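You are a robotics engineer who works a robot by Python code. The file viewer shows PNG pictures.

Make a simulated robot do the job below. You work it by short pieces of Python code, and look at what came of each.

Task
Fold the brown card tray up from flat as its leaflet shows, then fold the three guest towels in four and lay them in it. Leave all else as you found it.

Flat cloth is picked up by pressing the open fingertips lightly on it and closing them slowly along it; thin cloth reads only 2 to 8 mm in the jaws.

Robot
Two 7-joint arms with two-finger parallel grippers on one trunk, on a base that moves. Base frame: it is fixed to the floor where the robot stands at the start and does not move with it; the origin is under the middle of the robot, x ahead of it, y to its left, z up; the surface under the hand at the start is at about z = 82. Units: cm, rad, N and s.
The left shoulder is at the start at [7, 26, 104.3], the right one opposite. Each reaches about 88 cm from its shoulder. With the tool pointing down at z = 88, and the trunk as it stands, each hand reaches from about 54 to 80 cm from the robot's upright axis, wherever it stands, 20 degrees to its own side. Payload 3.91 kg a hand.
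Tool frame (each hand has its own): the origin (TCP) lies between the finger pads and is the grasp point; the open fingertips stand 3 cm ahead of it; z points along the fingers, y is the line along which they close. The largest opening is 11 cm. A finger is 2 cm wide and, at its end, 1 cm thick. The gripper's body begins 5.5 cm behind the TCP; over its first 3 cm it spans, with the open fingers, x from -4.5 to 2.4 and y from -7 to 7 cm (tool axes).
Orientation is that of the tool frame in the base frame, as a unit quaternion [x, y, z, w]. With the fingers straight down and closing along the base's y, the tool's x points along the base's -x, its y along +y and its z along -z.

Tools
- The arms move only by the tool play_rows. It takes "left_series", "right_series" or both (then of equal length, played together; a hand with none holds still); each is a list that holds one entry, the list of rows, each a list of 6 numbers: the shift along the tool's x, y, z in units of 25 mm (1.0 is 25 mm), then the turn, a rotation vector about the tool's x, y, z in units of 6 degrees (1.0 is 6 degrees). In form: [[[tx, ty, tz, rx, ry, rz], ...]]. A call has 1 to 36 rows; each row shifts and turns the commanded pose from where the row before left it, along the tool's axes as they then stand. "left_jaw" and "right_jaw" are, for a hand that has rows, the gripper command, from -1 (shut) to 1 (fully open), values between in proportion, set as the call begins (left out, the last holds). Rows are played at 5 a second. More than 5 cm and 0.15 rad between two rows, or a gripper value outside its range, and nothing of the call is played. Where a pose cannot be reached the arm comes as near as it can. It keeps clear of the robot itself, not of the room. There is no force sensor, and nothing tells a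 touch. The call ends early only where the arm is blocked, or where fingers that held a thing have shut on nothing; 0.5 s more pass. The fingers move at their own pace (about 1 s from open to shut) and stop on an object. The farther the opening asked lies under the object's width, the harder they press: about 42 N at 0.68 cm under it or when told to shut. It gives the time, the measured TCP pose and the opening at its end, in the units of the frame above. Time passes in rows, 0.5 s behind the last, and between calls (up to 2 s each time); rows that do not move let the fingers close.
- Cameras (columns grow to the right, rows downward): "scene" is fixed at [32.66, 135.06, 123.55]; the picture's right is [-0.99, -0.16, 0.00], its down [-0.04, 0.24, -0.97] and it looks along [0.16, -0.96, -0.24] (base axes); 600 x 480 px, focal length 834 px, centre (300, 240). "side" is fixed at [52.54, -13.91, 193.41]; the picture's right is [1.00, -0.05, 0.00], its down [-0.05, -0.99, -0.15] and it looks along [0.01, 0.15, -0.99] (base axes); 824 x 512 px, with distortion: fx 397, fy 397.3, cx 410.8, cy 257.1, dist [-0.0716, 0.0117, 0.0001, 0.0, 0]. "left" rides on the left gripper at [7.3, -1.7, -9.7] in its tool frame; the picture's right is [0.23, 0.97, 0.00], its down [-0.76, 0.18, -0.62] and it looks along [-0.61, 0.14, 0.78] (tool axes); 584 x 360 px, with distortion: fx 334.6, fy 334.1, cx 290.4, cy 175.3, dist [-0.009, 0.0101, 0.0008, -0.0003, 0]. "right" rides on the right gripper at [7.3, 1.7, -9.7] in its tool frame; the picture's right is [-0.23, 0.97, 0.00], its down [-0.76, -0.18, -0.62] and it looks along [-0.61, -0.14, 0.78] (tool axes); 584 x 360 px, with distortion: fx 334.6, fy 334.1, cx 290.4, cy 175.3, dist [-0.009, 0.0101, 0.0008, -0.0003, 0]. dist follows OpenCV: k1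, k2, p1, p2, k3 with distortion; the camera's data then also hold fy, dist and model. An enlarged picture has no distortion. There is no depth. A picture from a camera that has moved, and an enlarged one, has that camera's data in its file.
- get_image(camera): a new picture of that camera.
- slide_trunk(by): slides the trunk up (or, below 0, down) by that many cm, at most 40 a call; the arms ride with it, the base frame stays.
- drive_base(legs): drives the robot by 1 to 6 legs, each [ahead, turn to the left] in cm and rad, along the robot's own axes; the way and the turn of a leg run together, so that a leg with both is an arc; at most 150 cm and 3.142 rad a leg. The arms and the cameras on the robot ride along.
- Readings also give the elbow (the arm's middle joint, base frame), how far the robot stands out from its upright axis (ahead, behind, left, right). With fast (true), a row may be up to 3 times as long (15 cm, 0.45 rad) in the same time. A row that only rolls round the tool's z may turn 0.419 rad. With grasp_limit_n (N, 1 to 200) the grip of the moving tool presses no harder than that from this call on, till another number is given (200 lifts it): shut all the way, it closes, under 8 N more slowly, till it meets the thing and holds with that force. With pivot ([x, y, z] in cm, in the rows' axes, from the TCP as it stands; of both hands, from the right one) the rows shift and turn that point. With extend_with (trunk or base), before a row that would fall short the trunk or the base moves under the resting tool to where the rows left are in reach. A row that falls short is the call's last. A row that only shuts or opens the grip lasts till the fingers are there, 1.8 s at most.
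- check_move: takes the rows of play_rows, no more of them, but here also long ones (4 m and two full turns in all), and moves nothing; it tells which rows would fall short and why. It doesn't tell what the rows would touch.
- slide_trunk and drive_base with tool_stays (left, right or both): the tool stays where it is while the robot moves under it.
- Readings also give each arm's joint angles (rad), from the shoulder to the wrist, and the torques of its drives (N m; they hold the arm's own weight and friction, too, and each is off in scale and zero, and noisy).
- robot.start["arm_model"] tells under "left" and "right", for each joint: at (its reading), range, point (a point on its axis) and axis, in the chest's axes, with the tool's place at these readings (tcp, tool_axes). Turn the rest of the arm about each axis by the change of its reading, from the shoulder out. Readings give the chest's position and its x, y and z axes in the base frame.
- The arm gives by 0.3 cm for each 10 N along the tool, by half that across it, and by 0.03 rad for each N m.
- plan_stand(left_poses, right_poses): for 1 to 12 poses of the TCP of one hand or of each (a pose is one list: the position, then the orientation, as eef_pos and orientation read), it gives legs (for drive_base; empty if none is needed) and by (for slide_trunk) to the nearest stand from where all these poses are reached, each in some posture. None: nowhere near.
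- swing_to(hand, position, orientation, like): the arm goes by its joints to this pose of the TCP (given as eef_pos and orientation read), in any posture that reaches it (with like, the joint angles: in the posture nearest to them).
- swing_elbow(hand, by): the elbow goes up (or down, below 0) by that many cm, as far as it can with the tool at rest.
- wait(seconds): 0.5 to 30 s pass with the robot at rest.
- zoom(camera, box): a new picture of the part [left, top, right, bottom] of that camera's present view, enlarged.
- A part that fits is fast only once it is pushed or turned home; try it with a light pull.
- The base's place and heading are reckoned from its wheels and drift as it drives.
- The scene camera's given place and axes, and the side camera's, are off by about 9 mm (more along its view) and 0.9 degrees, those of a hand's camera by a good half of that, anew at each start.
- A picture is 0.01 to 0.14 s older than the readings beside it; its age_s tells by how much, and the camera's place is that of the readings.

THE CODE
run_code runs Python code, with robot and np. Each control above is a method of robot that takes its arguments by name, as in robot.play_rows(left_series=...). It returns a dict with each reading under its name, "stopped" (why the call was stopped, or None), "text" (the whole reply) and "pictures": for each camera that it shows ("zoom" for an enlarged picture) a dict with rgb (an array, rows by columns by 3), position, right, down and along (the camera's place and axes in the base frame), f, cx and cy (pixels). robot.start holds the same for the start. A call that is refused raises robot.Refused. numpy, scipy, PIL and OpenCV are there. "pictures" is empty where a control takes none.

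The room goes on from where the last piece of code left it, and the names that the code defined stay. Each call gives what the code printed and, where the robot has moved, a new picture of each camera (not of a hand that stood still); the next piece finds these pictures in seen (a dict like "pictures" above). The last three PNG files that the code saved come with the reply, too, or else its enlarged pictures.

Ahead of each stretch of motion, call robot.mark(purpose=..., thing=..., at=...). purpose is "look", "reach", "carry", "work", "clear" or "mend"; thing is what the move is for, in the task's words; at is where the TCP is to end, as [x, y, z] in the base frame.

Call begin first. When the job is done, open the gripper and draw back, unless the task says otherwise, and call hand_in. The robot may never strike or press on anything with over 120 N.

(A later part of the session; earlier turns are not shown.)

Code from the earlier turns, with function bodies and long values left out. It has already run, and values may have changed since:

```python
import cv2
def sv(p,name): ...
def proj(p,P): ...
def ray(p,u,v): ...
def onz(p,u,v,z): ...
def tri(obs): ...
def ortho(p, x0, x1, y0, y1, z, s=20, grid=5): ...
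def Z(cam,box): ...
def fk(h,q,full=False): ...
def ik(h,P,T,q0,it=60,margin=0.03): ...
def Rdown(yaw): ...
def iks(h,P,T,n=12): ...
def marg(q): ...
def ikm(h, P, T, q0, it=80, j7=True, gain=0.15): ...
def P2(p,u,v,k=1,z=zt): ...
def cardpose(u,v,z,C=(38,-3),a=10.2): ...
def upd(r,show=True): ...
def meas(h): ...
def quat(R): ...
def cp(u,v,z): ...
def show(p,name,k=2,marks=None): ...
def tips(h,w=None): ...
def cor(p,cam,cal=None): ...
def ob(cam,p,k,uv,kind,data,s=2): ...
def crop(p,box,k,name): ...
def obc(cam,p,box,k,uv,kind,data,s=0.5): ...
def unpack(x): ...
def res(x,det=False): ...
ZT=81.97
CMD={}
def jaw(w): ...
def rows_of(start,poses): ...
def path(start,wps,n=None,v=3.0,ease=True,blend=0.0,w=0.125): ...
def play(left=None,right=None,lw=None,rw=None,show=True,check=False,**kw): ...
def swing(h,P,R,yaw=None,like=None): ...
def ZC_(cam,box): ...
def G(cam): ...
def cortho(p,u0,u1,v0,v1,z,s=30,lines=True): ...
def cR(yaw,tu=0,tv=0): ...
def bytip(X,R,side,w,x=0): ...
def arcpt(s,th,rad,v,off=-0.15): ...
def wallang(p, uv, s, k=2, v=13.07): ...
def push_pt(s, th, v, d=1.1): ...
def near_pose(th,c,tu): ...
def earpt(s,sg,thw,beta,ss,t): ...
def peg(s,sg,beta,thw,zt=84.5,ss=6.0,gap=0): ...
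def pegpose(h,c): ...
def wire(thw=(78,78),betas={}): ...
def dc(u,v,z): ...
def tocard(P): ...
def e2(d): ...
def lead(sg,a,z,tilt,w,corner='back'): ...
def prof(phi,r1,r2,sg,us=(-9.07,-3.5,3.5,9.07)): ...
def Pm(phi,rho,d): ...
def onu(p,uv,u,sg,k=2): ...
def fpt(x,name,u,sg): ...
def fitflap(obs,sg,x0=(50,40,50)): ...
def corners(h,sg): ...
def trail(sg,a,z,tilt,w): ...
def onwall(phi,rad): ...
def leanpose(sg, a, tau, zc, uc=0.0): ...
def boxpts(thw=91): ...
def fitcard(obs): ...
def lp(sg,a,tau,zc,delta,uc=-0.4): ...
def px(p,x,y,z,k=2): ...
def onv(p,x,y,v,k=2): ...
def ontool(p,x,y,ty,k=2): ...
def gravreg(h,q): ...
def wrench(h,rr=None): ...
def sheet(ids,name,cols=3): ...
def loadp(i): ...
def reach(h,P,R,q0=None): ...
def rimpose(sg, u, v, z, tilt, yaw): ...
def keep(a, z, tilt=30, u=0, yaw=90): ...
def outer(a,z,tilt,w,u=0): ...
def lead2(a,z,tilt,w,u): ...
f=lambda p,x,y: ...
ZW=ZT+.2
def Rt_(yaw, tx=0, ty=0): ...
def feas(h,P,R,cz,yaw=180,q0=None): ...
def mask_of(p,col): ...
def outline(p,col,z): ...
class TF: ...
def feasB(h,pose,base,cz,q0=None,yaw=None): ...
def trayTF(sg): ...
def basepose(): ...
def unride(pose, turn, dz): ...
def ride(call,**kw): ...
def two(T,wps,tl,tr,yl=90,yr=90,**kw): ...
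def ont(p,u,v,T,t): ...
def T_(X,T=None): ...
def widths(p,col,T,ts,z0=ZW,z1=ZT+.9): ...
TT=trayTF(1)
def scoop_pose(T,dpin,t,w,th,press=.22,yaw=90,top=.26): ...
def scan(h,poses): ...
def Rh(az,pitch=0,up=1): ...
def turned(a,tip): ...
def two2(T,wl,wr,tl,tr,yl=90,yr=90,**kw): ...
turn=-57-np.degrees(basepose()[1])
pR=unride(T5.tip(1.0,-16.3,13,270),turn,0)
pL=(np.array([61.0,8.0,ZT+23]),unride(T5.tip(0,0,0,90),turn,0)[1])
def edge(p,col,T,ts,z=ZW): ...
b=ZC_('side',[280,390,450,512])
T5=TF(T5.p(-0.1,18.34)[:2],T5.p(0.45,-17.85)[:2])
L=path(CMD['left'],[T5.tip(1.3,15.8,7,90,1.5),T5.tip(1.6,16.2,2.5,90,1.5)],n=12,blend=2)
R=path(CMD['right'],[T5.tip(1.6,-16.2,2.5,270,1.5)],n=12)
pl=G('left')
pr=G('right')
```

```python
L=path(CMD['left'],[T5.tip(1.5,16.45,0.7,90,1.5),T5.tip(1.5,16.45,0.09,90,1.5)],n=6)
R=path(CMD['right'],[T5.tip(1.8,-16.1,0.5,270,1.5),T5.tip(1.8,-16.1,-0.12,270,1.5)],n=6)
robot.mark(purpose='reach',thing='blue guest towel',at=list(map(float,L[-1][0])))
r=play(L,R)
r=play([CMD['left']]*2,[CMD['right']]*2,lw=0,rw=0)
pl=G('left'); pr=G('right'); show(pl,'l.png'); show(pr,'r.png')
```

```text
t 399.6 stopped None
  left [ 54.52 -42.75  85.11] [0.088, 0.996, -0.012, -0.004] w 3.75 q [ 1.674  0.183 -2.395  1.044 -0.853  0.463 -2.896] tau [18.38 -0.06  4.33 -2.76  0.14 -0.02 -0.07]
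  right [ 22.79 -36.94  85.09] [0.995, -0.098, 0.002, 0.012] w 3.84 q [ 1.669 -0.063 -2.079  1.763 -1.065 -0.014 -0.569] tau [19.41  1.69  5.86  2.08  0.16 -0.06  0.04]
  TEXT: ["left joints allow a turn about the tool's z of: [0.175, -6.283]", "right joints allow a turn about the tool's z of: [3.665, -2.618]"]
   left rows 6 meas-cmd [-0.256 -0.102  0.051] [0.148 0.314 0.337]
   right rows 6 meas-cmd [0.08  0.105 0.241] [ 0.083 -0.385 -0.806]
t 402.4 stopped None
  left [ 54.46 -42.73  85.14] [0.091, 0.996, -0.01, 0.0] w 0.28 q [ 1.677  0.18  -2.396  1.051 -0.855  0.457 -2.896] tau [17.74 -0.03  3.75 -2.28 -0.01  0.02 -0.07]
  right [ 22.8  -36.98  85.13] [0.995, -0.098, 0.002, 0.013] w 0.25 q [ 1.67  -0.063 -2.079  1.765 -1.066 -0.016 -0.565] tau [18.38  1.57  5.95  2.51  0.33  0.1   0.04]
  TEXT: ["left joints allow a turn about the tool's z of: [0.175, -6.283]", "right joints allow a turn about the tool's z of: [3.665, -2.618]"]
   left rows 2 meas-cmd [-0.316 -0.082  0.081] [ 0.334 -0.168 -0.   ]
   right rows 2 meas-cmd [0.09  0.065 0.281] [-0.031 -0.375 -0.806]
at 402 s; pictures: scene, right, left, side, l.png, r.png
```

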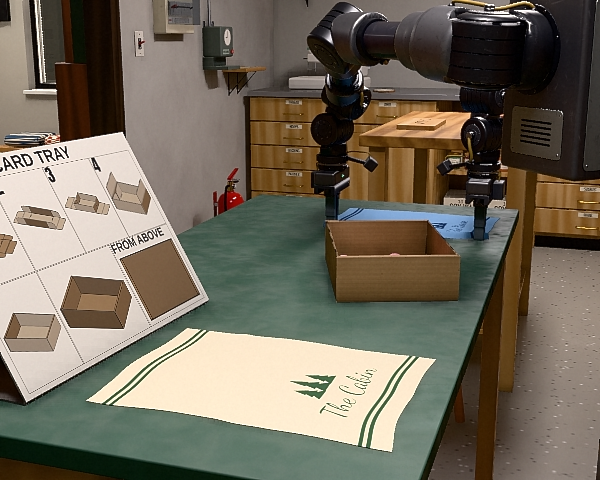

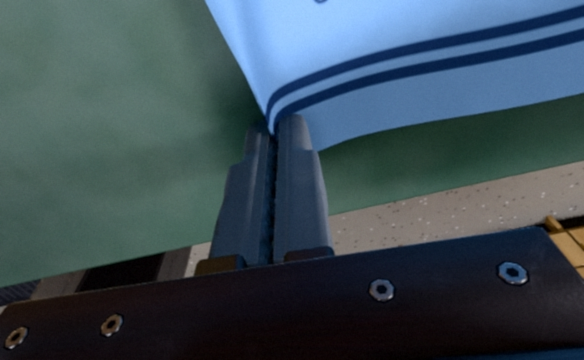

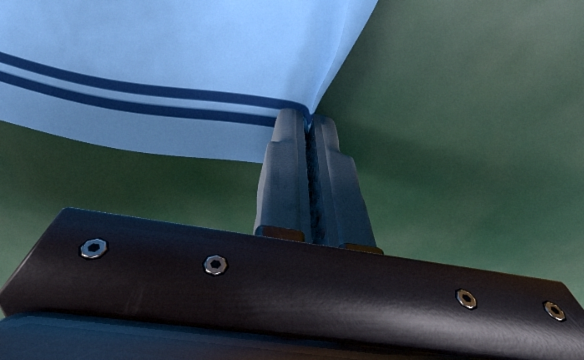

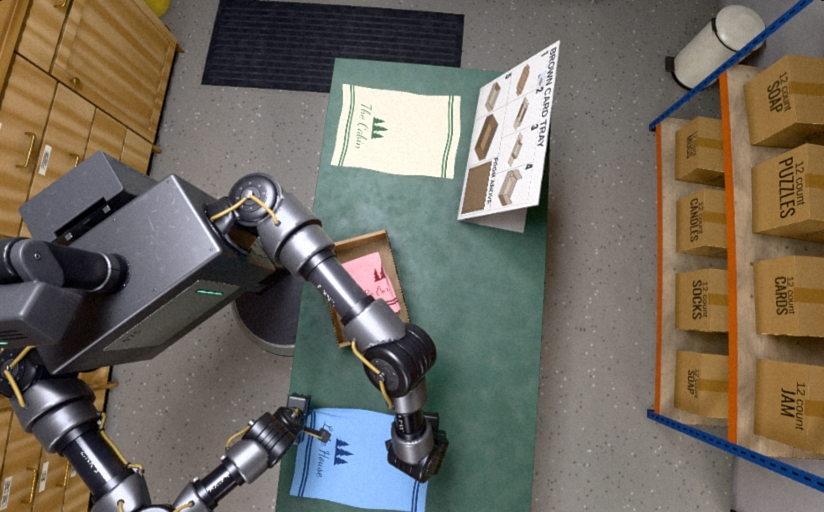

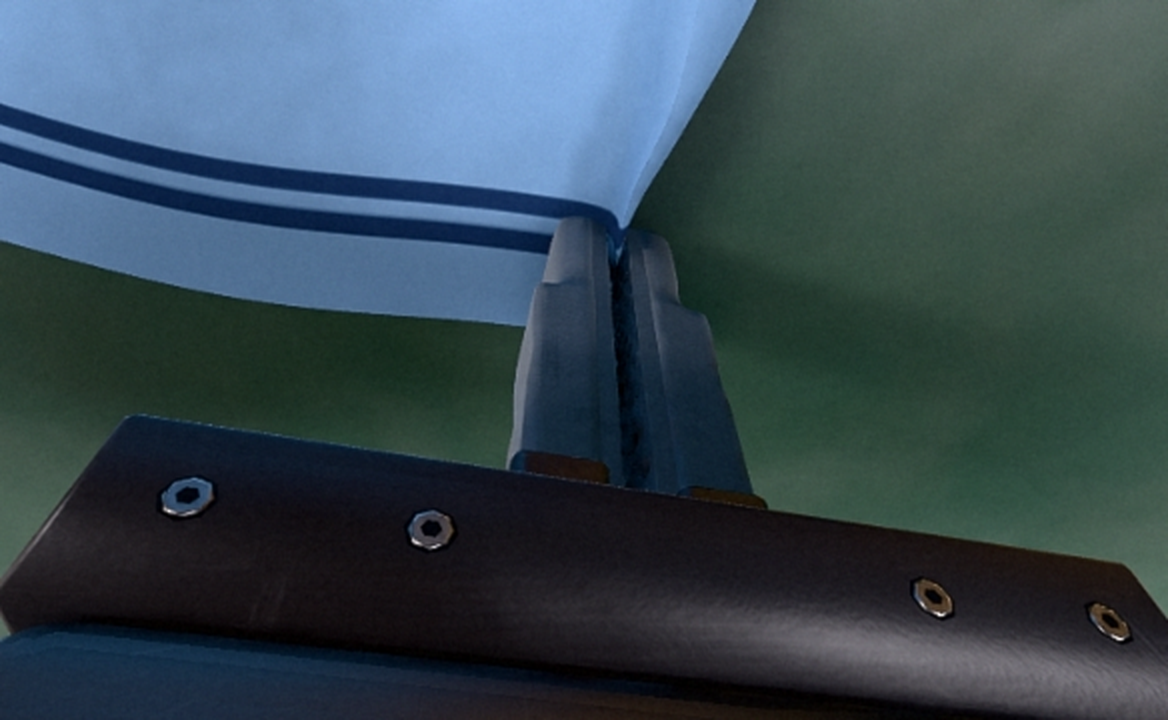

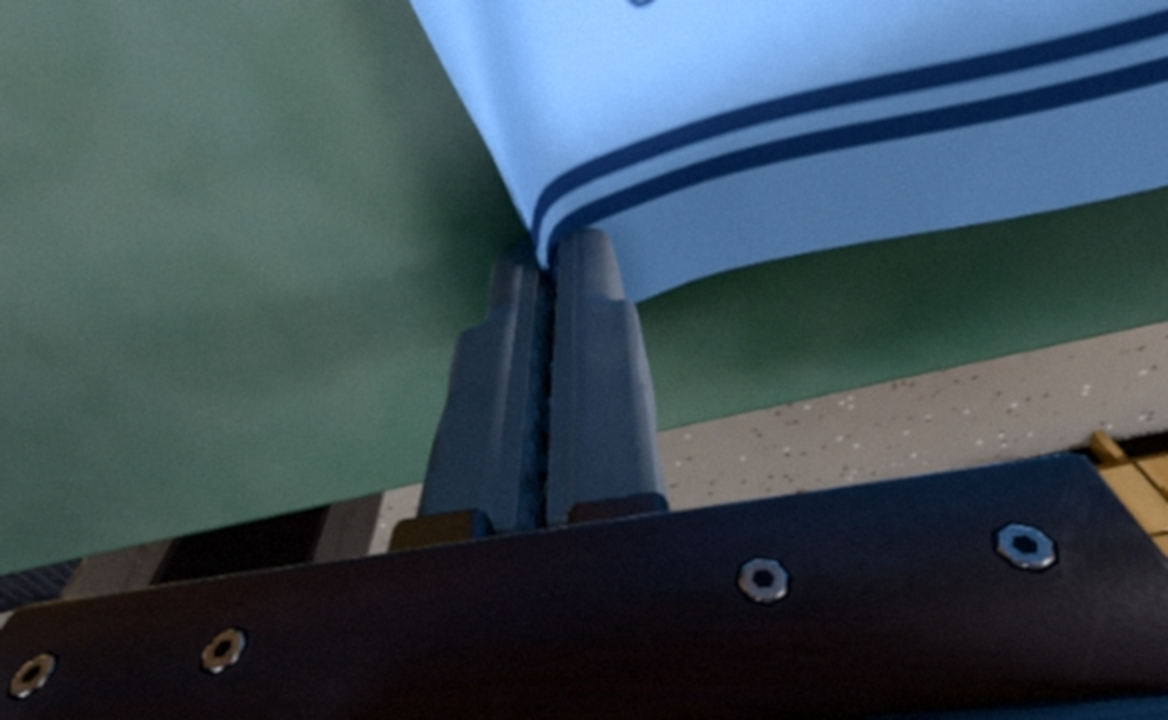

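```python
for tl in (0,-10):
    print(tl); scan('left',[T5.tip(d,16.4,1.5,90,tl) for d in (2,4,6,8,10,12)])
    scan('right',[T5.tip(d,-16.1,1.5,270,tl) for d in (2,4,6,8,10,12)])
scan('left',[T5.tip(d,16.4,h,90,a) for d,h,a in [(-2,5,5),(-7,10.5,5),(-3,10.5,0),(2,6.5,0)]])
scan('right',[T5.tip(d,-16.1,h,270,a) for d,h,a in [(-2,5,5),(-7,10.5,5),(-3,10.5,0),(2,6.5,0)]])
print([T5.inv(cp(u,v,0)[0] if isinstance(cp(u,v,0),tuple) else cp(u,v,0)).round(1) for u,v in [(-10,-13.4),(10,-13.4)]])
```

```text
0
['0.0/0.11/j7', '0.0/0.08/j3', '0.0/0.02/j3', '2.5/0.01/j3', '9.7/0.01/j3', '15.9/0.01/j3']
['0.0/0.37/j2', '0.0/0.40/j2', '0.0/0.42/j5', '0.0/0.42/j5', '0.0/0.42/j5', '0.0/0.42/j5']
-10
['3.9/0.01/j3', '10.0/0.01/j3', '16.0/0.01/j3', '20.5/0.01/j3', '22.1/0.01/j3', '23.5/0.01/j3']
['0.0/0.47/j2', '0.0/0.48/j5', '0.0/0.48/j5', '0.0/0.48/j5', '0.0/0.47/j5', '0.0/0.46/j5']
['0.0/0.14/j7', '0.0/0.15/j7', '0.0/0.13/j7', '0.0/0.12/j7']
['0.0/0.22/j2', '0.0/0.14/j2', '0.0/0.28/j2', '0.0/0.37/j2']
[array([-16.2,  -9.3]), array([-23.7,   9.3])]
at 402 s; pictures: none, as the robot has not moved
```

```python
L,R=two(T5,[(1.0,2.5,1.5),(-8.5,11,3)],16.45,-16.1,yl=90,yr=270,n=12,blend=1.5)
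play(L,R,check=True)
robot.mark(purpose='work',thing='blue guest towel',at=list(map(float,L[-1][0])))
r=play(L,R)
pl=G('left'); pr=G('right'); show(pl,'l.png'); show(pr,'r.png')
b=ZC_('side',[280,360,460,490]); show(b,'b.png',1)
```

```text
every row is in reach
t 405.3 stopped None
  left [ 56.36 -32.85  95.75] [0.09, 0.996, -0.024, -0.006] w 0.28 q [ 1.977  0.504 -2.346  1.592 -0.942  0.333 -2.834] tau [17.15 -1.44  6.44 -2.48  0.02  0.   -0.03]
  right [ 24.66 -26.83  96.03] [0.995, -0.095, 0.001, 0.022] w 0.25 q [ 1.876 -0.239 -1.841  1.913 -1.192  0.154 -0.236] tau [17.54  4.59  6.82  1.03 -0.03  0.03  0.03]
  TEXT: ["left joints allow a turn about the tool's z of: [0.175, -5.934]", "right joints allow a turn about the tool's z of: [3.142, -2.793]"]
   left rows 12 meas-cmd [-0.242 -0.113 -0.216] [0.275 0.394 0.101]
   right rows 12 meas-cmd [0.069 0.009 0.064] [ 0.426 -0.44  -0.459]
at 405 s; pictures: scene, right, left, side, l.png, r.png, b.png
```

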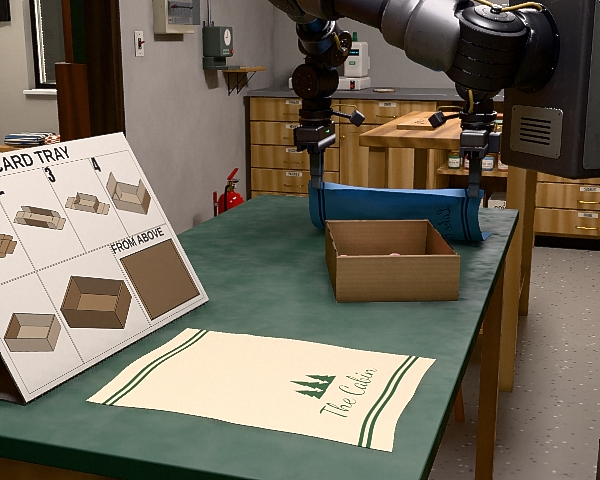

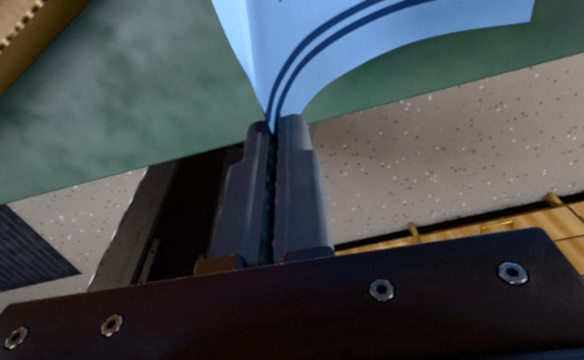

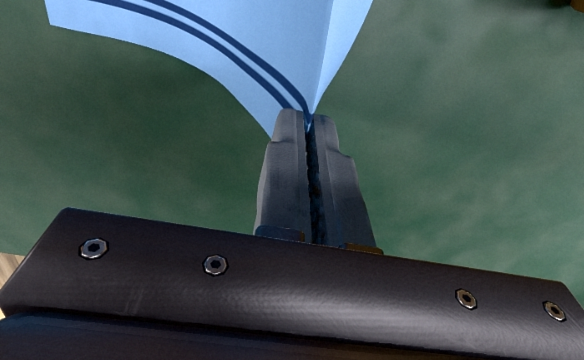

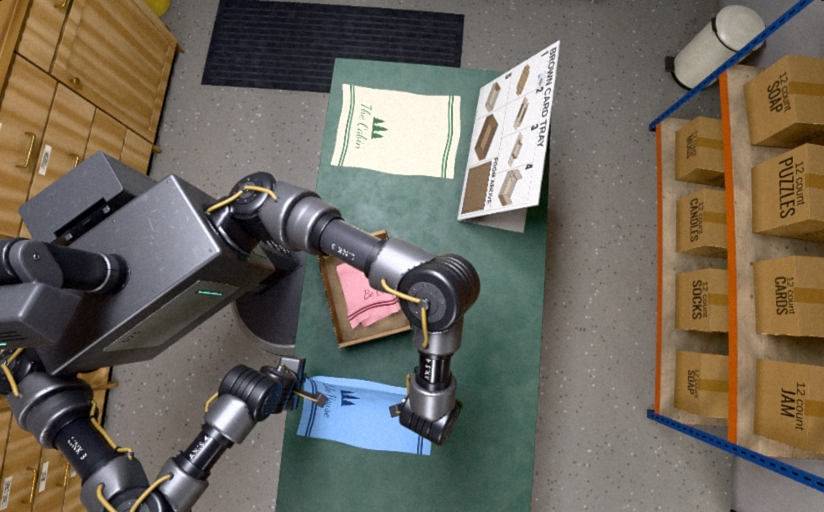

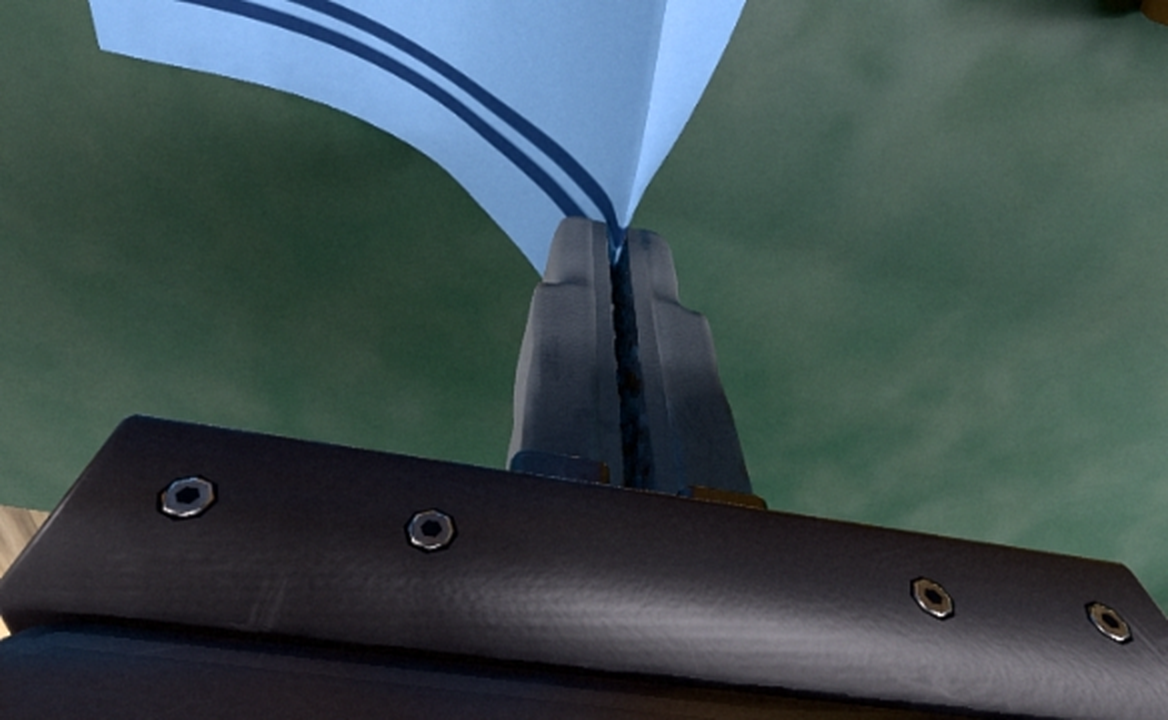

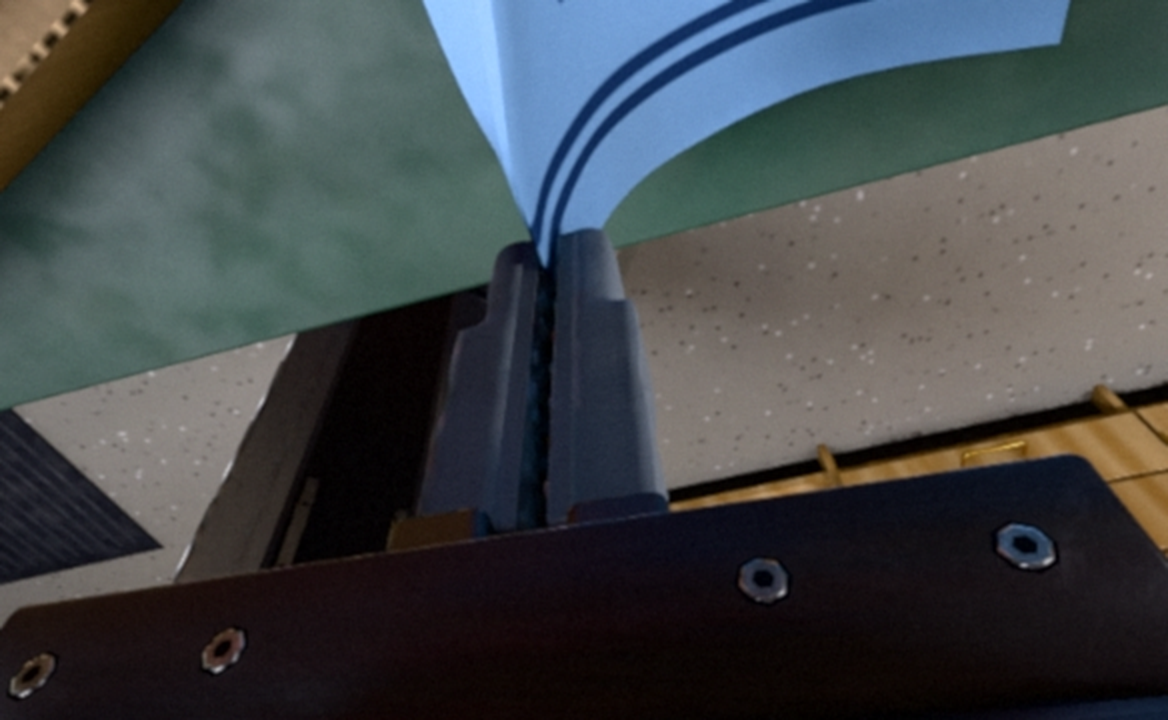

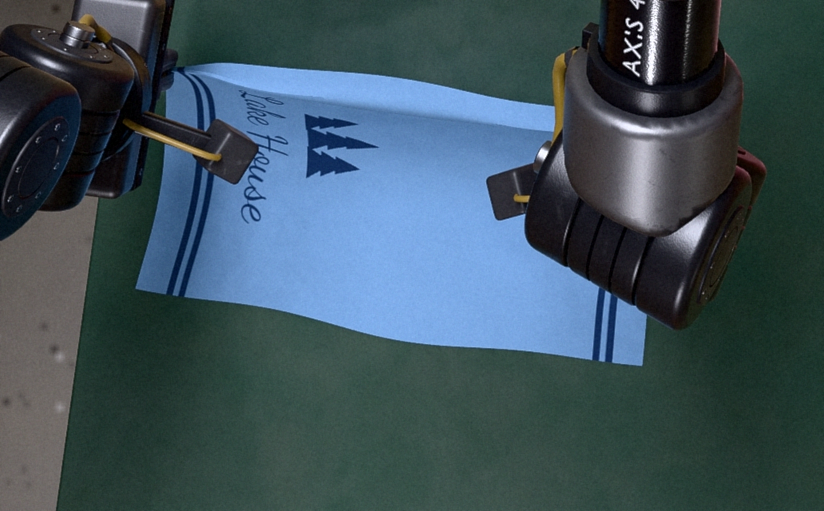

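```python
o=T5.inv(outline(b,'blue',ZW))
print([(t,float(o[abs(o[:,1]-t)<.25,0].max().round(2))) for t in range(-16,19,2) if (abs(o[:,1]-t)<.25).any()])
print(T5.inv(onz(b,136,290,ZW)).round(2),T5.inv(onz(b,643,366,ZW)).round(2))
print(T5.inv(onz(pr,1060/2,43/2,ZW)).round(2),T5.inv(onz(pl,101/2,49/2,ZW)).round(2))
for h in ('left','right'):
    P,Rr=meas(h); print(h,T5.inv(P+3*Rr[:,2]).round(2))
```

```text
[(-16, 8.9), (-14, 8.94), (-12, 8.93), (-10, 8.93), (-8, 9.04), (-6, 9.23), (-4, 9.5), (-2, 9.79), (0, 9.96), (2, 10.02), (4, 9.97), (6, 9.83), (8, 9.68), (10, 9.6), (12, 9.58), (14, 9.61), (16, 9.61), (18, 9.6)]
[  8.89 -18.1 ] [ 9.55 18.11]
[  8.75 -17.96] [ 9.2  18.37]
left [-8.35 16.21]
right [ -8.55 -16.02]
at 405 s; pictures: none, as the robot has not moved
```

```python
L,R=two2(T5,[(-3,10.5,3),(2,6.5,3),(5.2,1.8,2)],[(-3.3,10.3,2),(1.7,6.3,0),(4.9,1.6,0)],16.6,-16.1,yl=90,yr=270,n=14,blend=1.5)
play(L,R,check=True)
robot.mark(purpose='work',thing='blue guest towel',at=list(map(float,L[-1][0])))
r=play(L,R)
pl=G('left'); pr=G('right'); show(pl,'l.png'); show(pr,'r.png')
b=ZC_('side',[280,360,460,490]); show(b,'b.png',1)
def widths2(p,col,T,ts):
    o0=T.inv(outline(p,col,ZT+.9)); o1=T.inv(outline(p,col,ZW))
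    print([(t,float(o0[abs(o0[:,1]-t)<.3,0].min().round(2)),float(o1[abs(o1[:,1]-t)<.3,0].max().round(2))) for t in ts if (abs(o0[:,1]-t)<.3).any() and (abs(o1[:,1]-t)<.3).any()])
widths2(b,'blue',T5,range(-16,18,4))
```

```text
every row is in reach
t 408.4 stopped None
  left [ 53.95 -46.34  86.49] [0.091, 0.996, -0.017, -0.002] w 0.28 q [ 1.656  0.08  -2.429  0.864 -0.866  0.578 -2.925] tau [21.42  0.89  4.01 -3.38  0.11 -0.16 -0.02]
  right [ 22.2  -40.11  86.62] [0.995, -0.098, 0.004, -0.001] w 0.25 q [ 1.7    0.019 -2.072  1.756 -1.051  0.035 -0.654] tau [21.54  2.7   6.87  2.28  0.03  0.03  0.02]
  TEXT: ["left joints allow a turn about the tool's z of: [0.175, -6.283]", "right joints allow a turn about the tool's z of: [3.665, -2.443]"]
   left rows 14 meas-cmd [-0.308 -0.052 -0.278] [ 0.048  0.043 -0.002]
   right rows 14 meas-cmd [0.065 0.061 0.05 ] [ 0.072 -0.467 -0.811]
[(-16, -3.09, 8.73), (-12, -3.23, 8.85), (-8, -3.26, 8.98), (-4, -3.13, 9.45), (0, -0.2, 9.96), (4, 3.65, 9.98)]
at 409 s; pictures: scene, right, left, side, l.png, r.png, b.png
```

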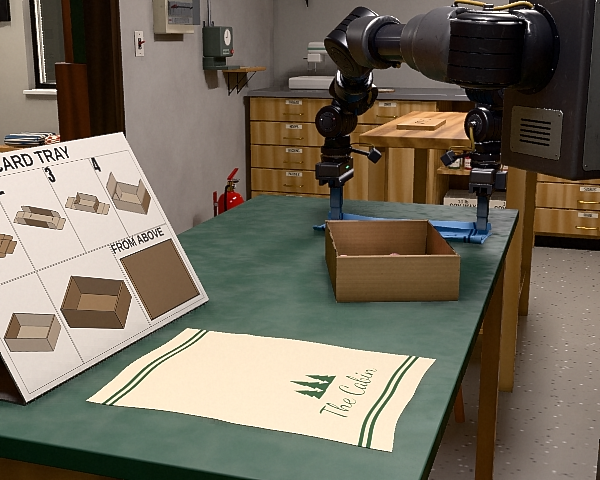

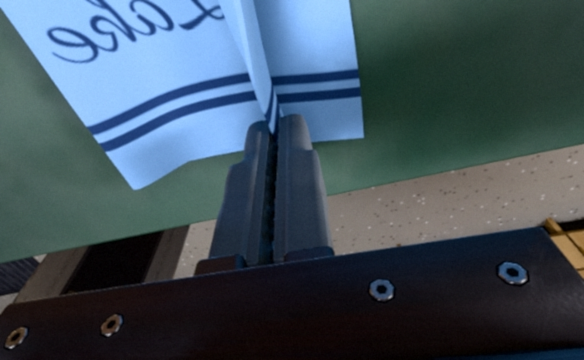

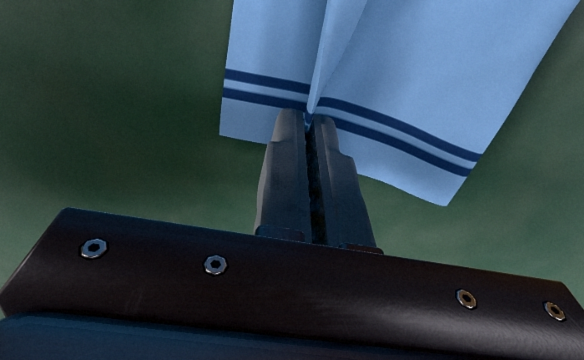

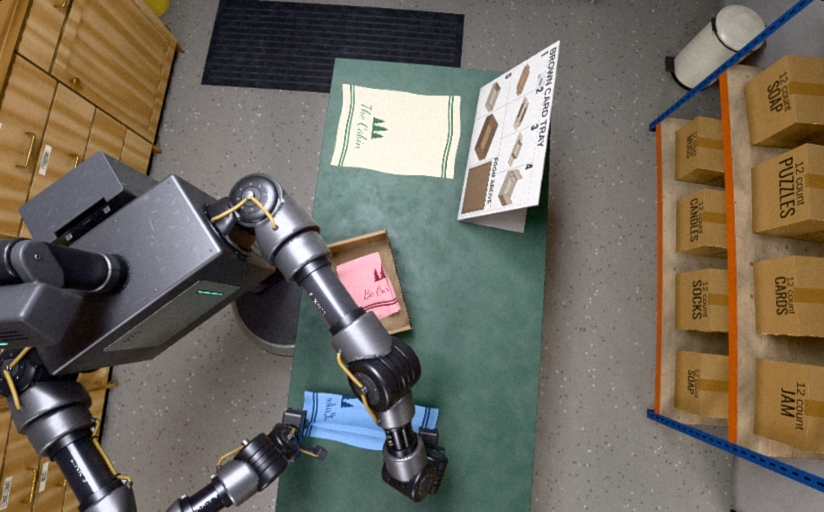

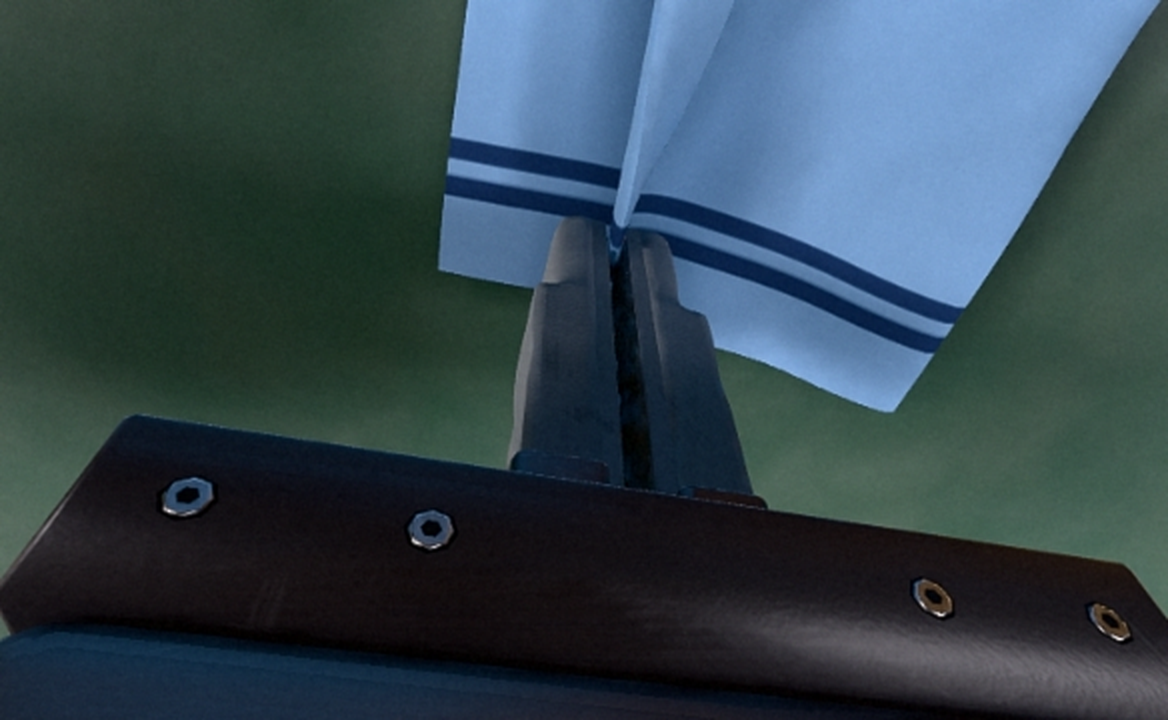

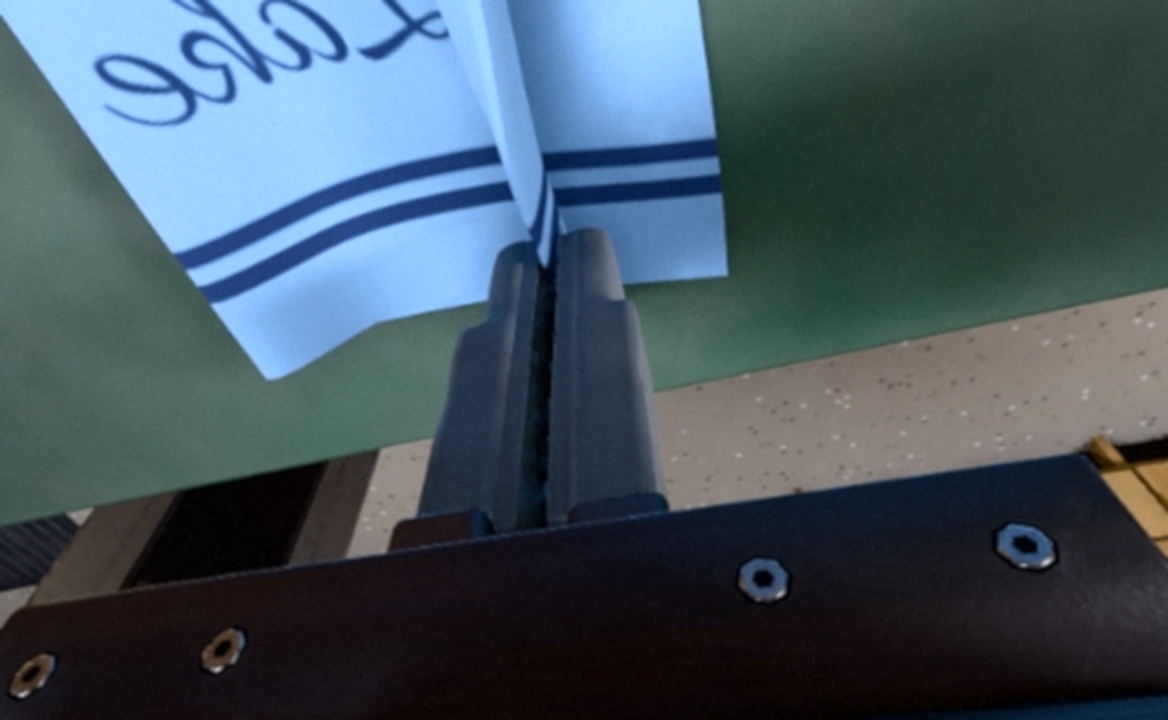

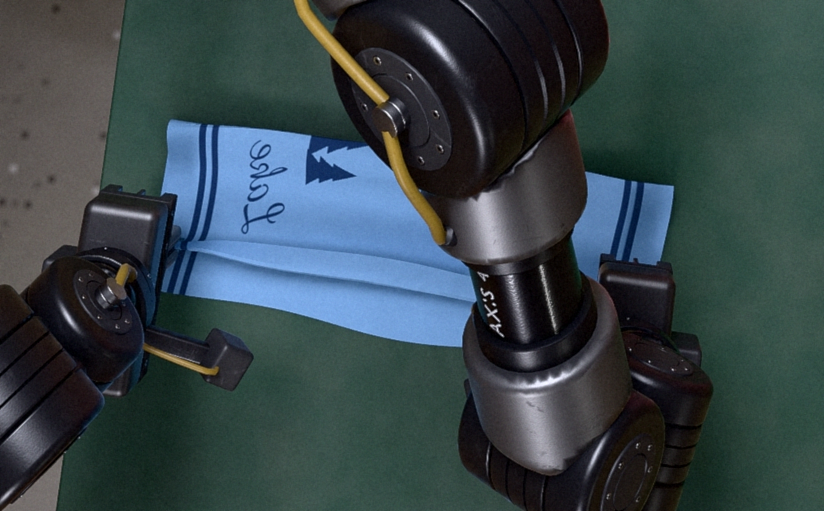

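```python
print([T5.inv(onz(pl,u/2,v/2,ZT+.9)).round(2) for u,v in [(893,410),(1150,20)]],T5.inv(onz(pl,439/2,270/2,ZW)).round(2))
print([T5.inv(onz(pr,u/2,v/2,ZT+.9)).round(2) for u,v in [(272,378),(10,30)]],T5.inv(onz(pr,728/2,275/2,ZW)).round(2))
L=[CMD['left']]*2+path(CMD['left'],[T5.tip(4.5,16.2,8,90,2)],n=5)
R=[CMD['right']]*2+path(CMD['right'],[T5.tip(4.5,-15.5,8,270,0)],n=5)
robot.mark(purpose='clear',thing='blue guest towel',at=list(map(float,L[-1][0])))
r=play(L,R,lw=9,rw=9)
pl=G('left'); pr=G('right'); show(pl,'l.png'); show(pr,'r.png')
b=ZC_('side',[280,360,460,490]); show(b,'b.png',1)
widths2(b,'blue',T5,range(-16,18,4))
```

```text
[array([-3.68, 19.27]), array([-3.22,  9.18])] [ 9.16 18.31]
[array([ -3.53, -17.78]), array([-3.86, -8.95])] [  8.56 -17.92]
t 411.2 stopped None
  left [ 53.73 -45.61  92.77] [0.091, 0.996, -0.015, -0.002] w 9.02 q [ 1.794  0.122 -2.398  1.002 -0.93   0.59  -2.904] tau [20.2   0.76  4.23 -3.82  0.11  0.05 -0.08]
  right [ 22.71 -39.74  92.98] [0.995, -0.098, 0.004, -0.001] w 8.99 q [ 1.815  0.033 -1.984  1.812 -1.115  0.14  -0.607] tau [21.23  2.59  6.87  1.03 -0.04 -0.07  0.02]
  TEXT: ["left joints allow a turn about the tool's z of: [0.175, -6.283]", "right joints allow a turn about the tool's z of: [3.665, -2.618]"]
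   left rows 7 meas-cmd [-0.261 -0.082 -0.198] [ 0.276  0.022 -0.003]
   right rows 7 meas-cmd [-0.087  0.147  0.01 ] [ 0.072 -0.467 -0.811]
[(-16, -3.09, 9.41), (-12, -3.23, 9.45), (-8, -3.31, 9.3), (-4, -3.18, 9.49), (0, -0.88, 9.95), (4, 3.93, 9.98)]
at 411 s; pictures: scene, right, left, side, l.png, r.png, b.png
```

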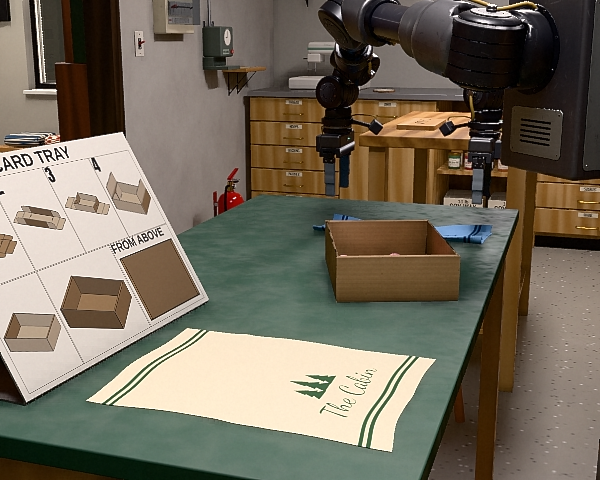

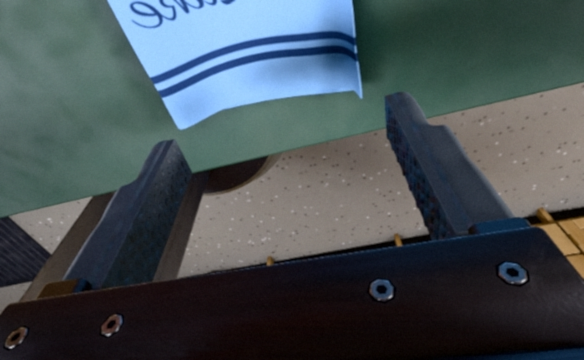

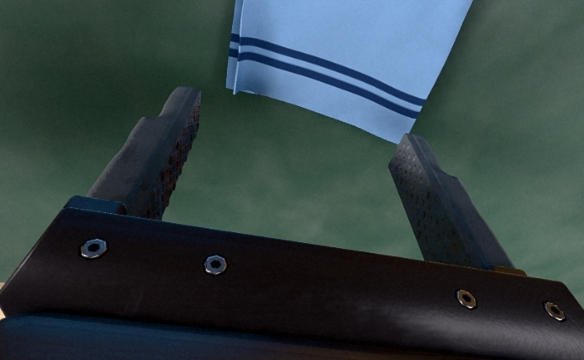

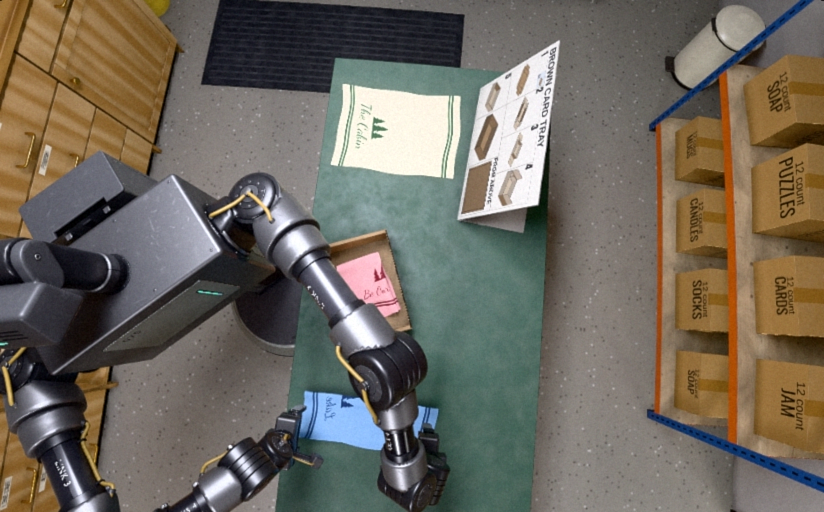

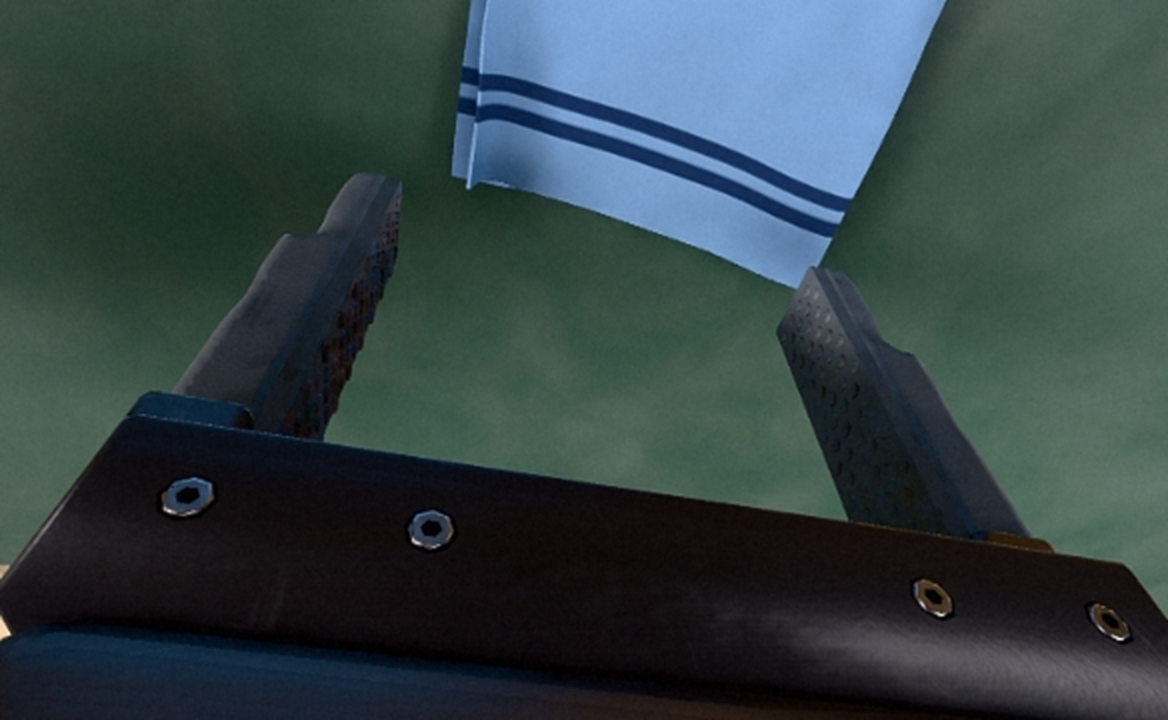

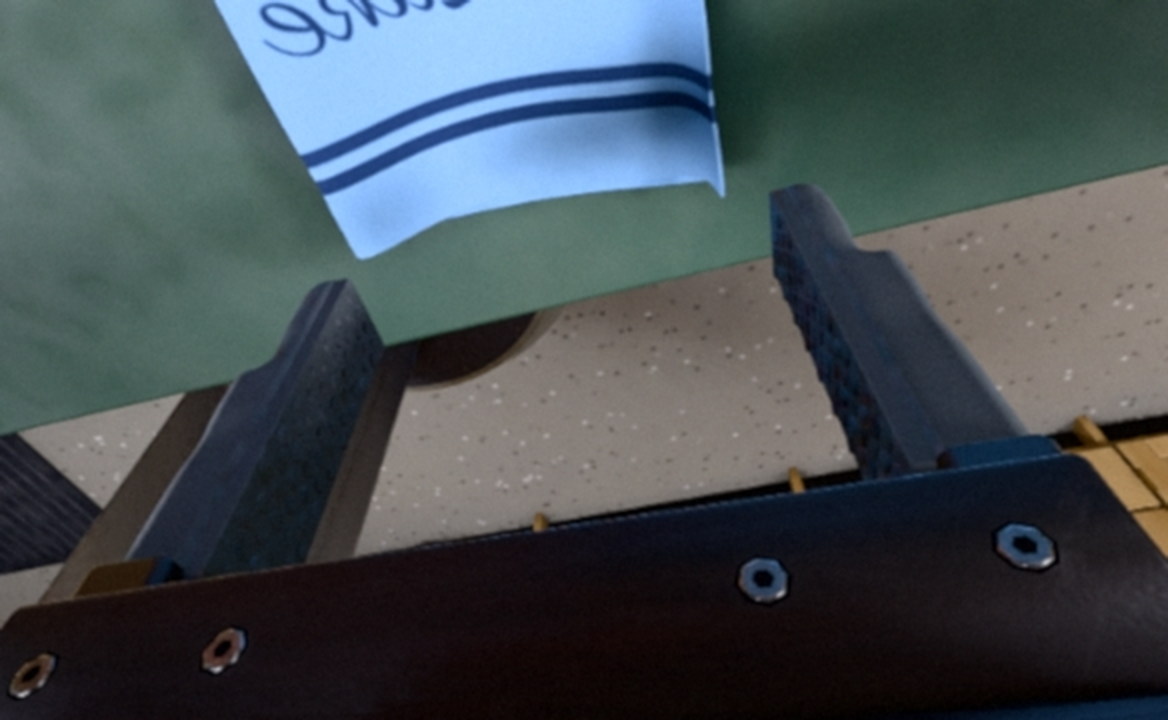

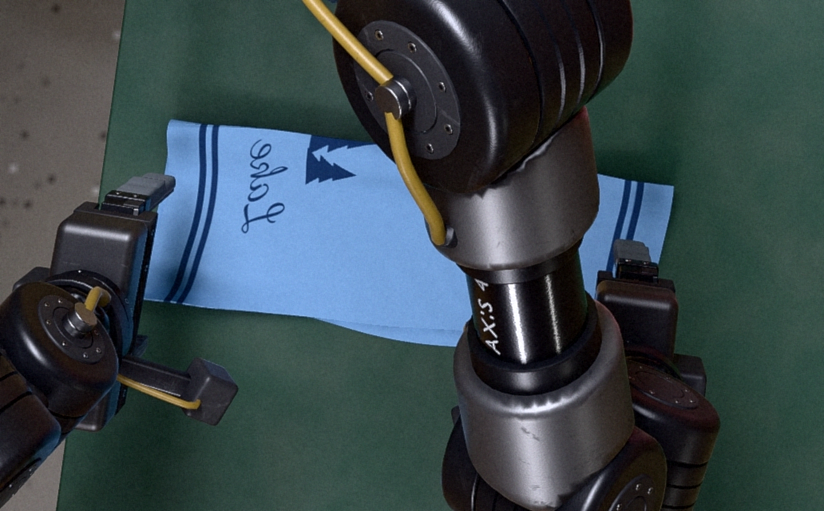

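```python
LAY=[(-17.5,17.5),(-12.8,16.5),(-5,12),(-3.2,7.5),(-1.3,4),(4,2.6),(4,12)]
for hd in (-57,-47,-37,-27):
    for yaw in (90,270):
        q=None;o=[]
        for v,hh in LAY:
            m,q=feasB('left',TT.tip(v,0,hh,yaw,0),(0.3,-0.1,hd),121.2,q0=q); o.append(round(float(m),2))
        print('left',hd,yaw,o)
for hd in (-57,-37,-14,-5):
    print(hd,[(h,round(float(feasB(h,T5.tip(3.1,.75,hh,180),(0.3,-0.1,hd),121.2)[0]),2)) for h in ('left','right') for hh in (0,17)])
t=ZC_('side',[305,225,425,355])
```

```text
left -57 90 [0.27, 0.1, -6.61, -6.99, -6.83, -11.59, -18.17]
left -57 270 [0.27, 0.1, -6.62, -6.99, -6.83, -11.59, -18.17]
left -47 90 [0.41, 0.28, 0.02, -0.18, -0.46, -5.62, -11.8]
left -47 270 [0.41, 0.28, 0.02, -0.19, -0.46, -5.62, -11.8]
left -37 90 [0.44, 0.44, 0.2, 0.18, 0.16, 0.03, -4.5]
left -37 270 [0.44, 0.45, 0.2, 0.18, 0.16, 0.03, -4.5]
left -27 90 [0.34, 0.44, 0.38, 0.35, 0.33, 0.19, 0.08]
left -27 270 [0.33, 0.43, 0.38, 0.35, 0.33, 0.19, 0.08]
-57 [('left', 0.4), ('left', 0.39), ('right', -4.46), ('right', -1.4)]
-37 [('left', -4.06), ('left', -1.09), ('right', 0.4), ('right', 0.39)]
-14 [('left', -32.96), ('left', -27.14), ('right', 0.37), ('right', 0.29)]
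-5 [('left', -40.59), ('left', -34.28), ('right', 0.33), ('right', 0.2)]
at 411 s; pictures: 692_zoom.png
```

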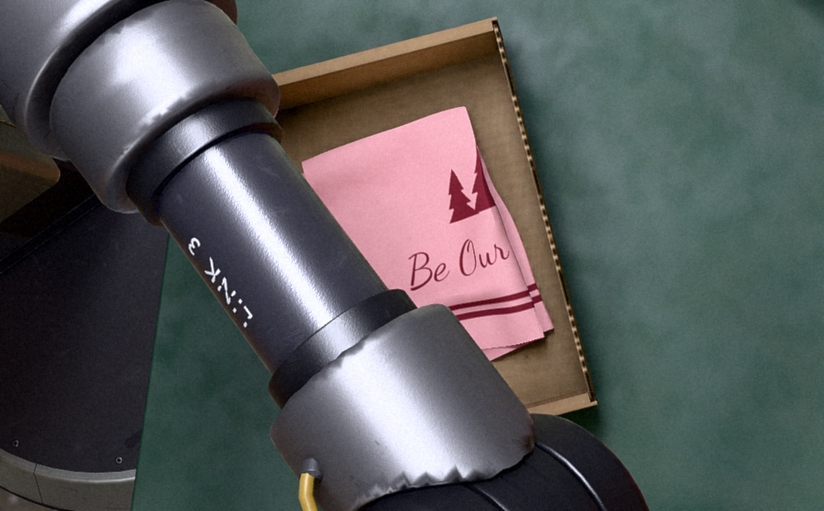

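```python
def relpose(bear,r,h,yaw):
    c,a=basepose(); a=np.degrees(a); return (np.r_[c[:2]+r*np.array([np.cos(np.radians(a+bear)),np.sin(np.radians(a+bear))]),ZT+h+3],Rt_(yaw+a))
pk=relpose(-42,52,20,250); print(pk[0])
L=path(CMD['left'],[T5.tip(3.3,4,7,160),T5.tip(3.1,0.8,3.0,180)],n=16,blend=1.5,w=0.14)
R=path(CMD['right'],[pk],n=15)
play(L,R,check=True)
robot.mark(purpose='reach',thing='blue guest towel',at=list(map(float,L[-1][0])))
r=play(L,R)
pl=G('left'); show(pl,'l.png')
b=ZC_('side',[280,360,460,490]); show(b,'b.png',1)
m=mask_of(b,'blue'); pts=np.concatenate([c[:,0] for c in cv2.findContours(m,cv2.RETR_EXTERNAL,cv2.CHAIN_APPROX_NONE)[0] if cv2.contourArea(c)>500]); o=T5.inv(np.array([onz(b,u,v,ZT+.4)[:2] for u,v in pts]))
print([(d,float(o[abs(o[:,0]-d)<.3,1].min().round(1)),float(o[abs(o[:,0]-d)<.3,1].max().round(1))) for d in range(-2,9) if (abs(o[:,0]-d)<.3).any()])
print(T5.inv(meas('left')[0]))
```

```text
[ -7.762 -51.497 104.97 ]
every row is in reach
t 414.8 stopped None
  left [ 38.72 -41.57  87.83] [-0.641, 0.768, 0.001, 0.001] w 9.02 q [ 1.635  0.152 -1.967  1.417 -1.201  0.122 -1.052] tau [18.81  0.47  7.79 -1.18 -0.05 -0.1  -0.06]
  right [ -8.09 -51.14 104.69] [0.994, 0.11, 0.006, -0.002] w 8.99 q [ 2.278  0.949 -2.131  2.363 -1.304  0.302 -1.442] tau [13.26 -6.55  6.44  0.38  0.   -0.12  0.08]
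  TEXT: ["left joints allow a turn about the tool's z of: [2.269, -4.189]", "right joints allow a turn about the tool's z of: [4.363, -1.571]"]
   left rows 16 meas-cmd [-0.361 -0.107 -0.14 ] [ 0.161 -0.015  0.138]
   right rows 16 meas-cmd [-0.328  0.357 -0.28 ] [ 0.306 -0.657 -0.418]
[(-2, -17.7, 18.9), (-1, -17.5, 18.9), (0, -17.4, 18.8), (1, -17.4, 18.6), (2, -17.5, 18.5), (3, -17.5, 18.4), (4, -17.6, 18.2), (5, -17.7, 18.1), (6, -17.8, 18.0), (7, -18.0, 18.0), (8, -18.2, 18.0)]
[3.27  0.464]
at 415 s; pictures: scene, right, left, side, l.png, b.png
```

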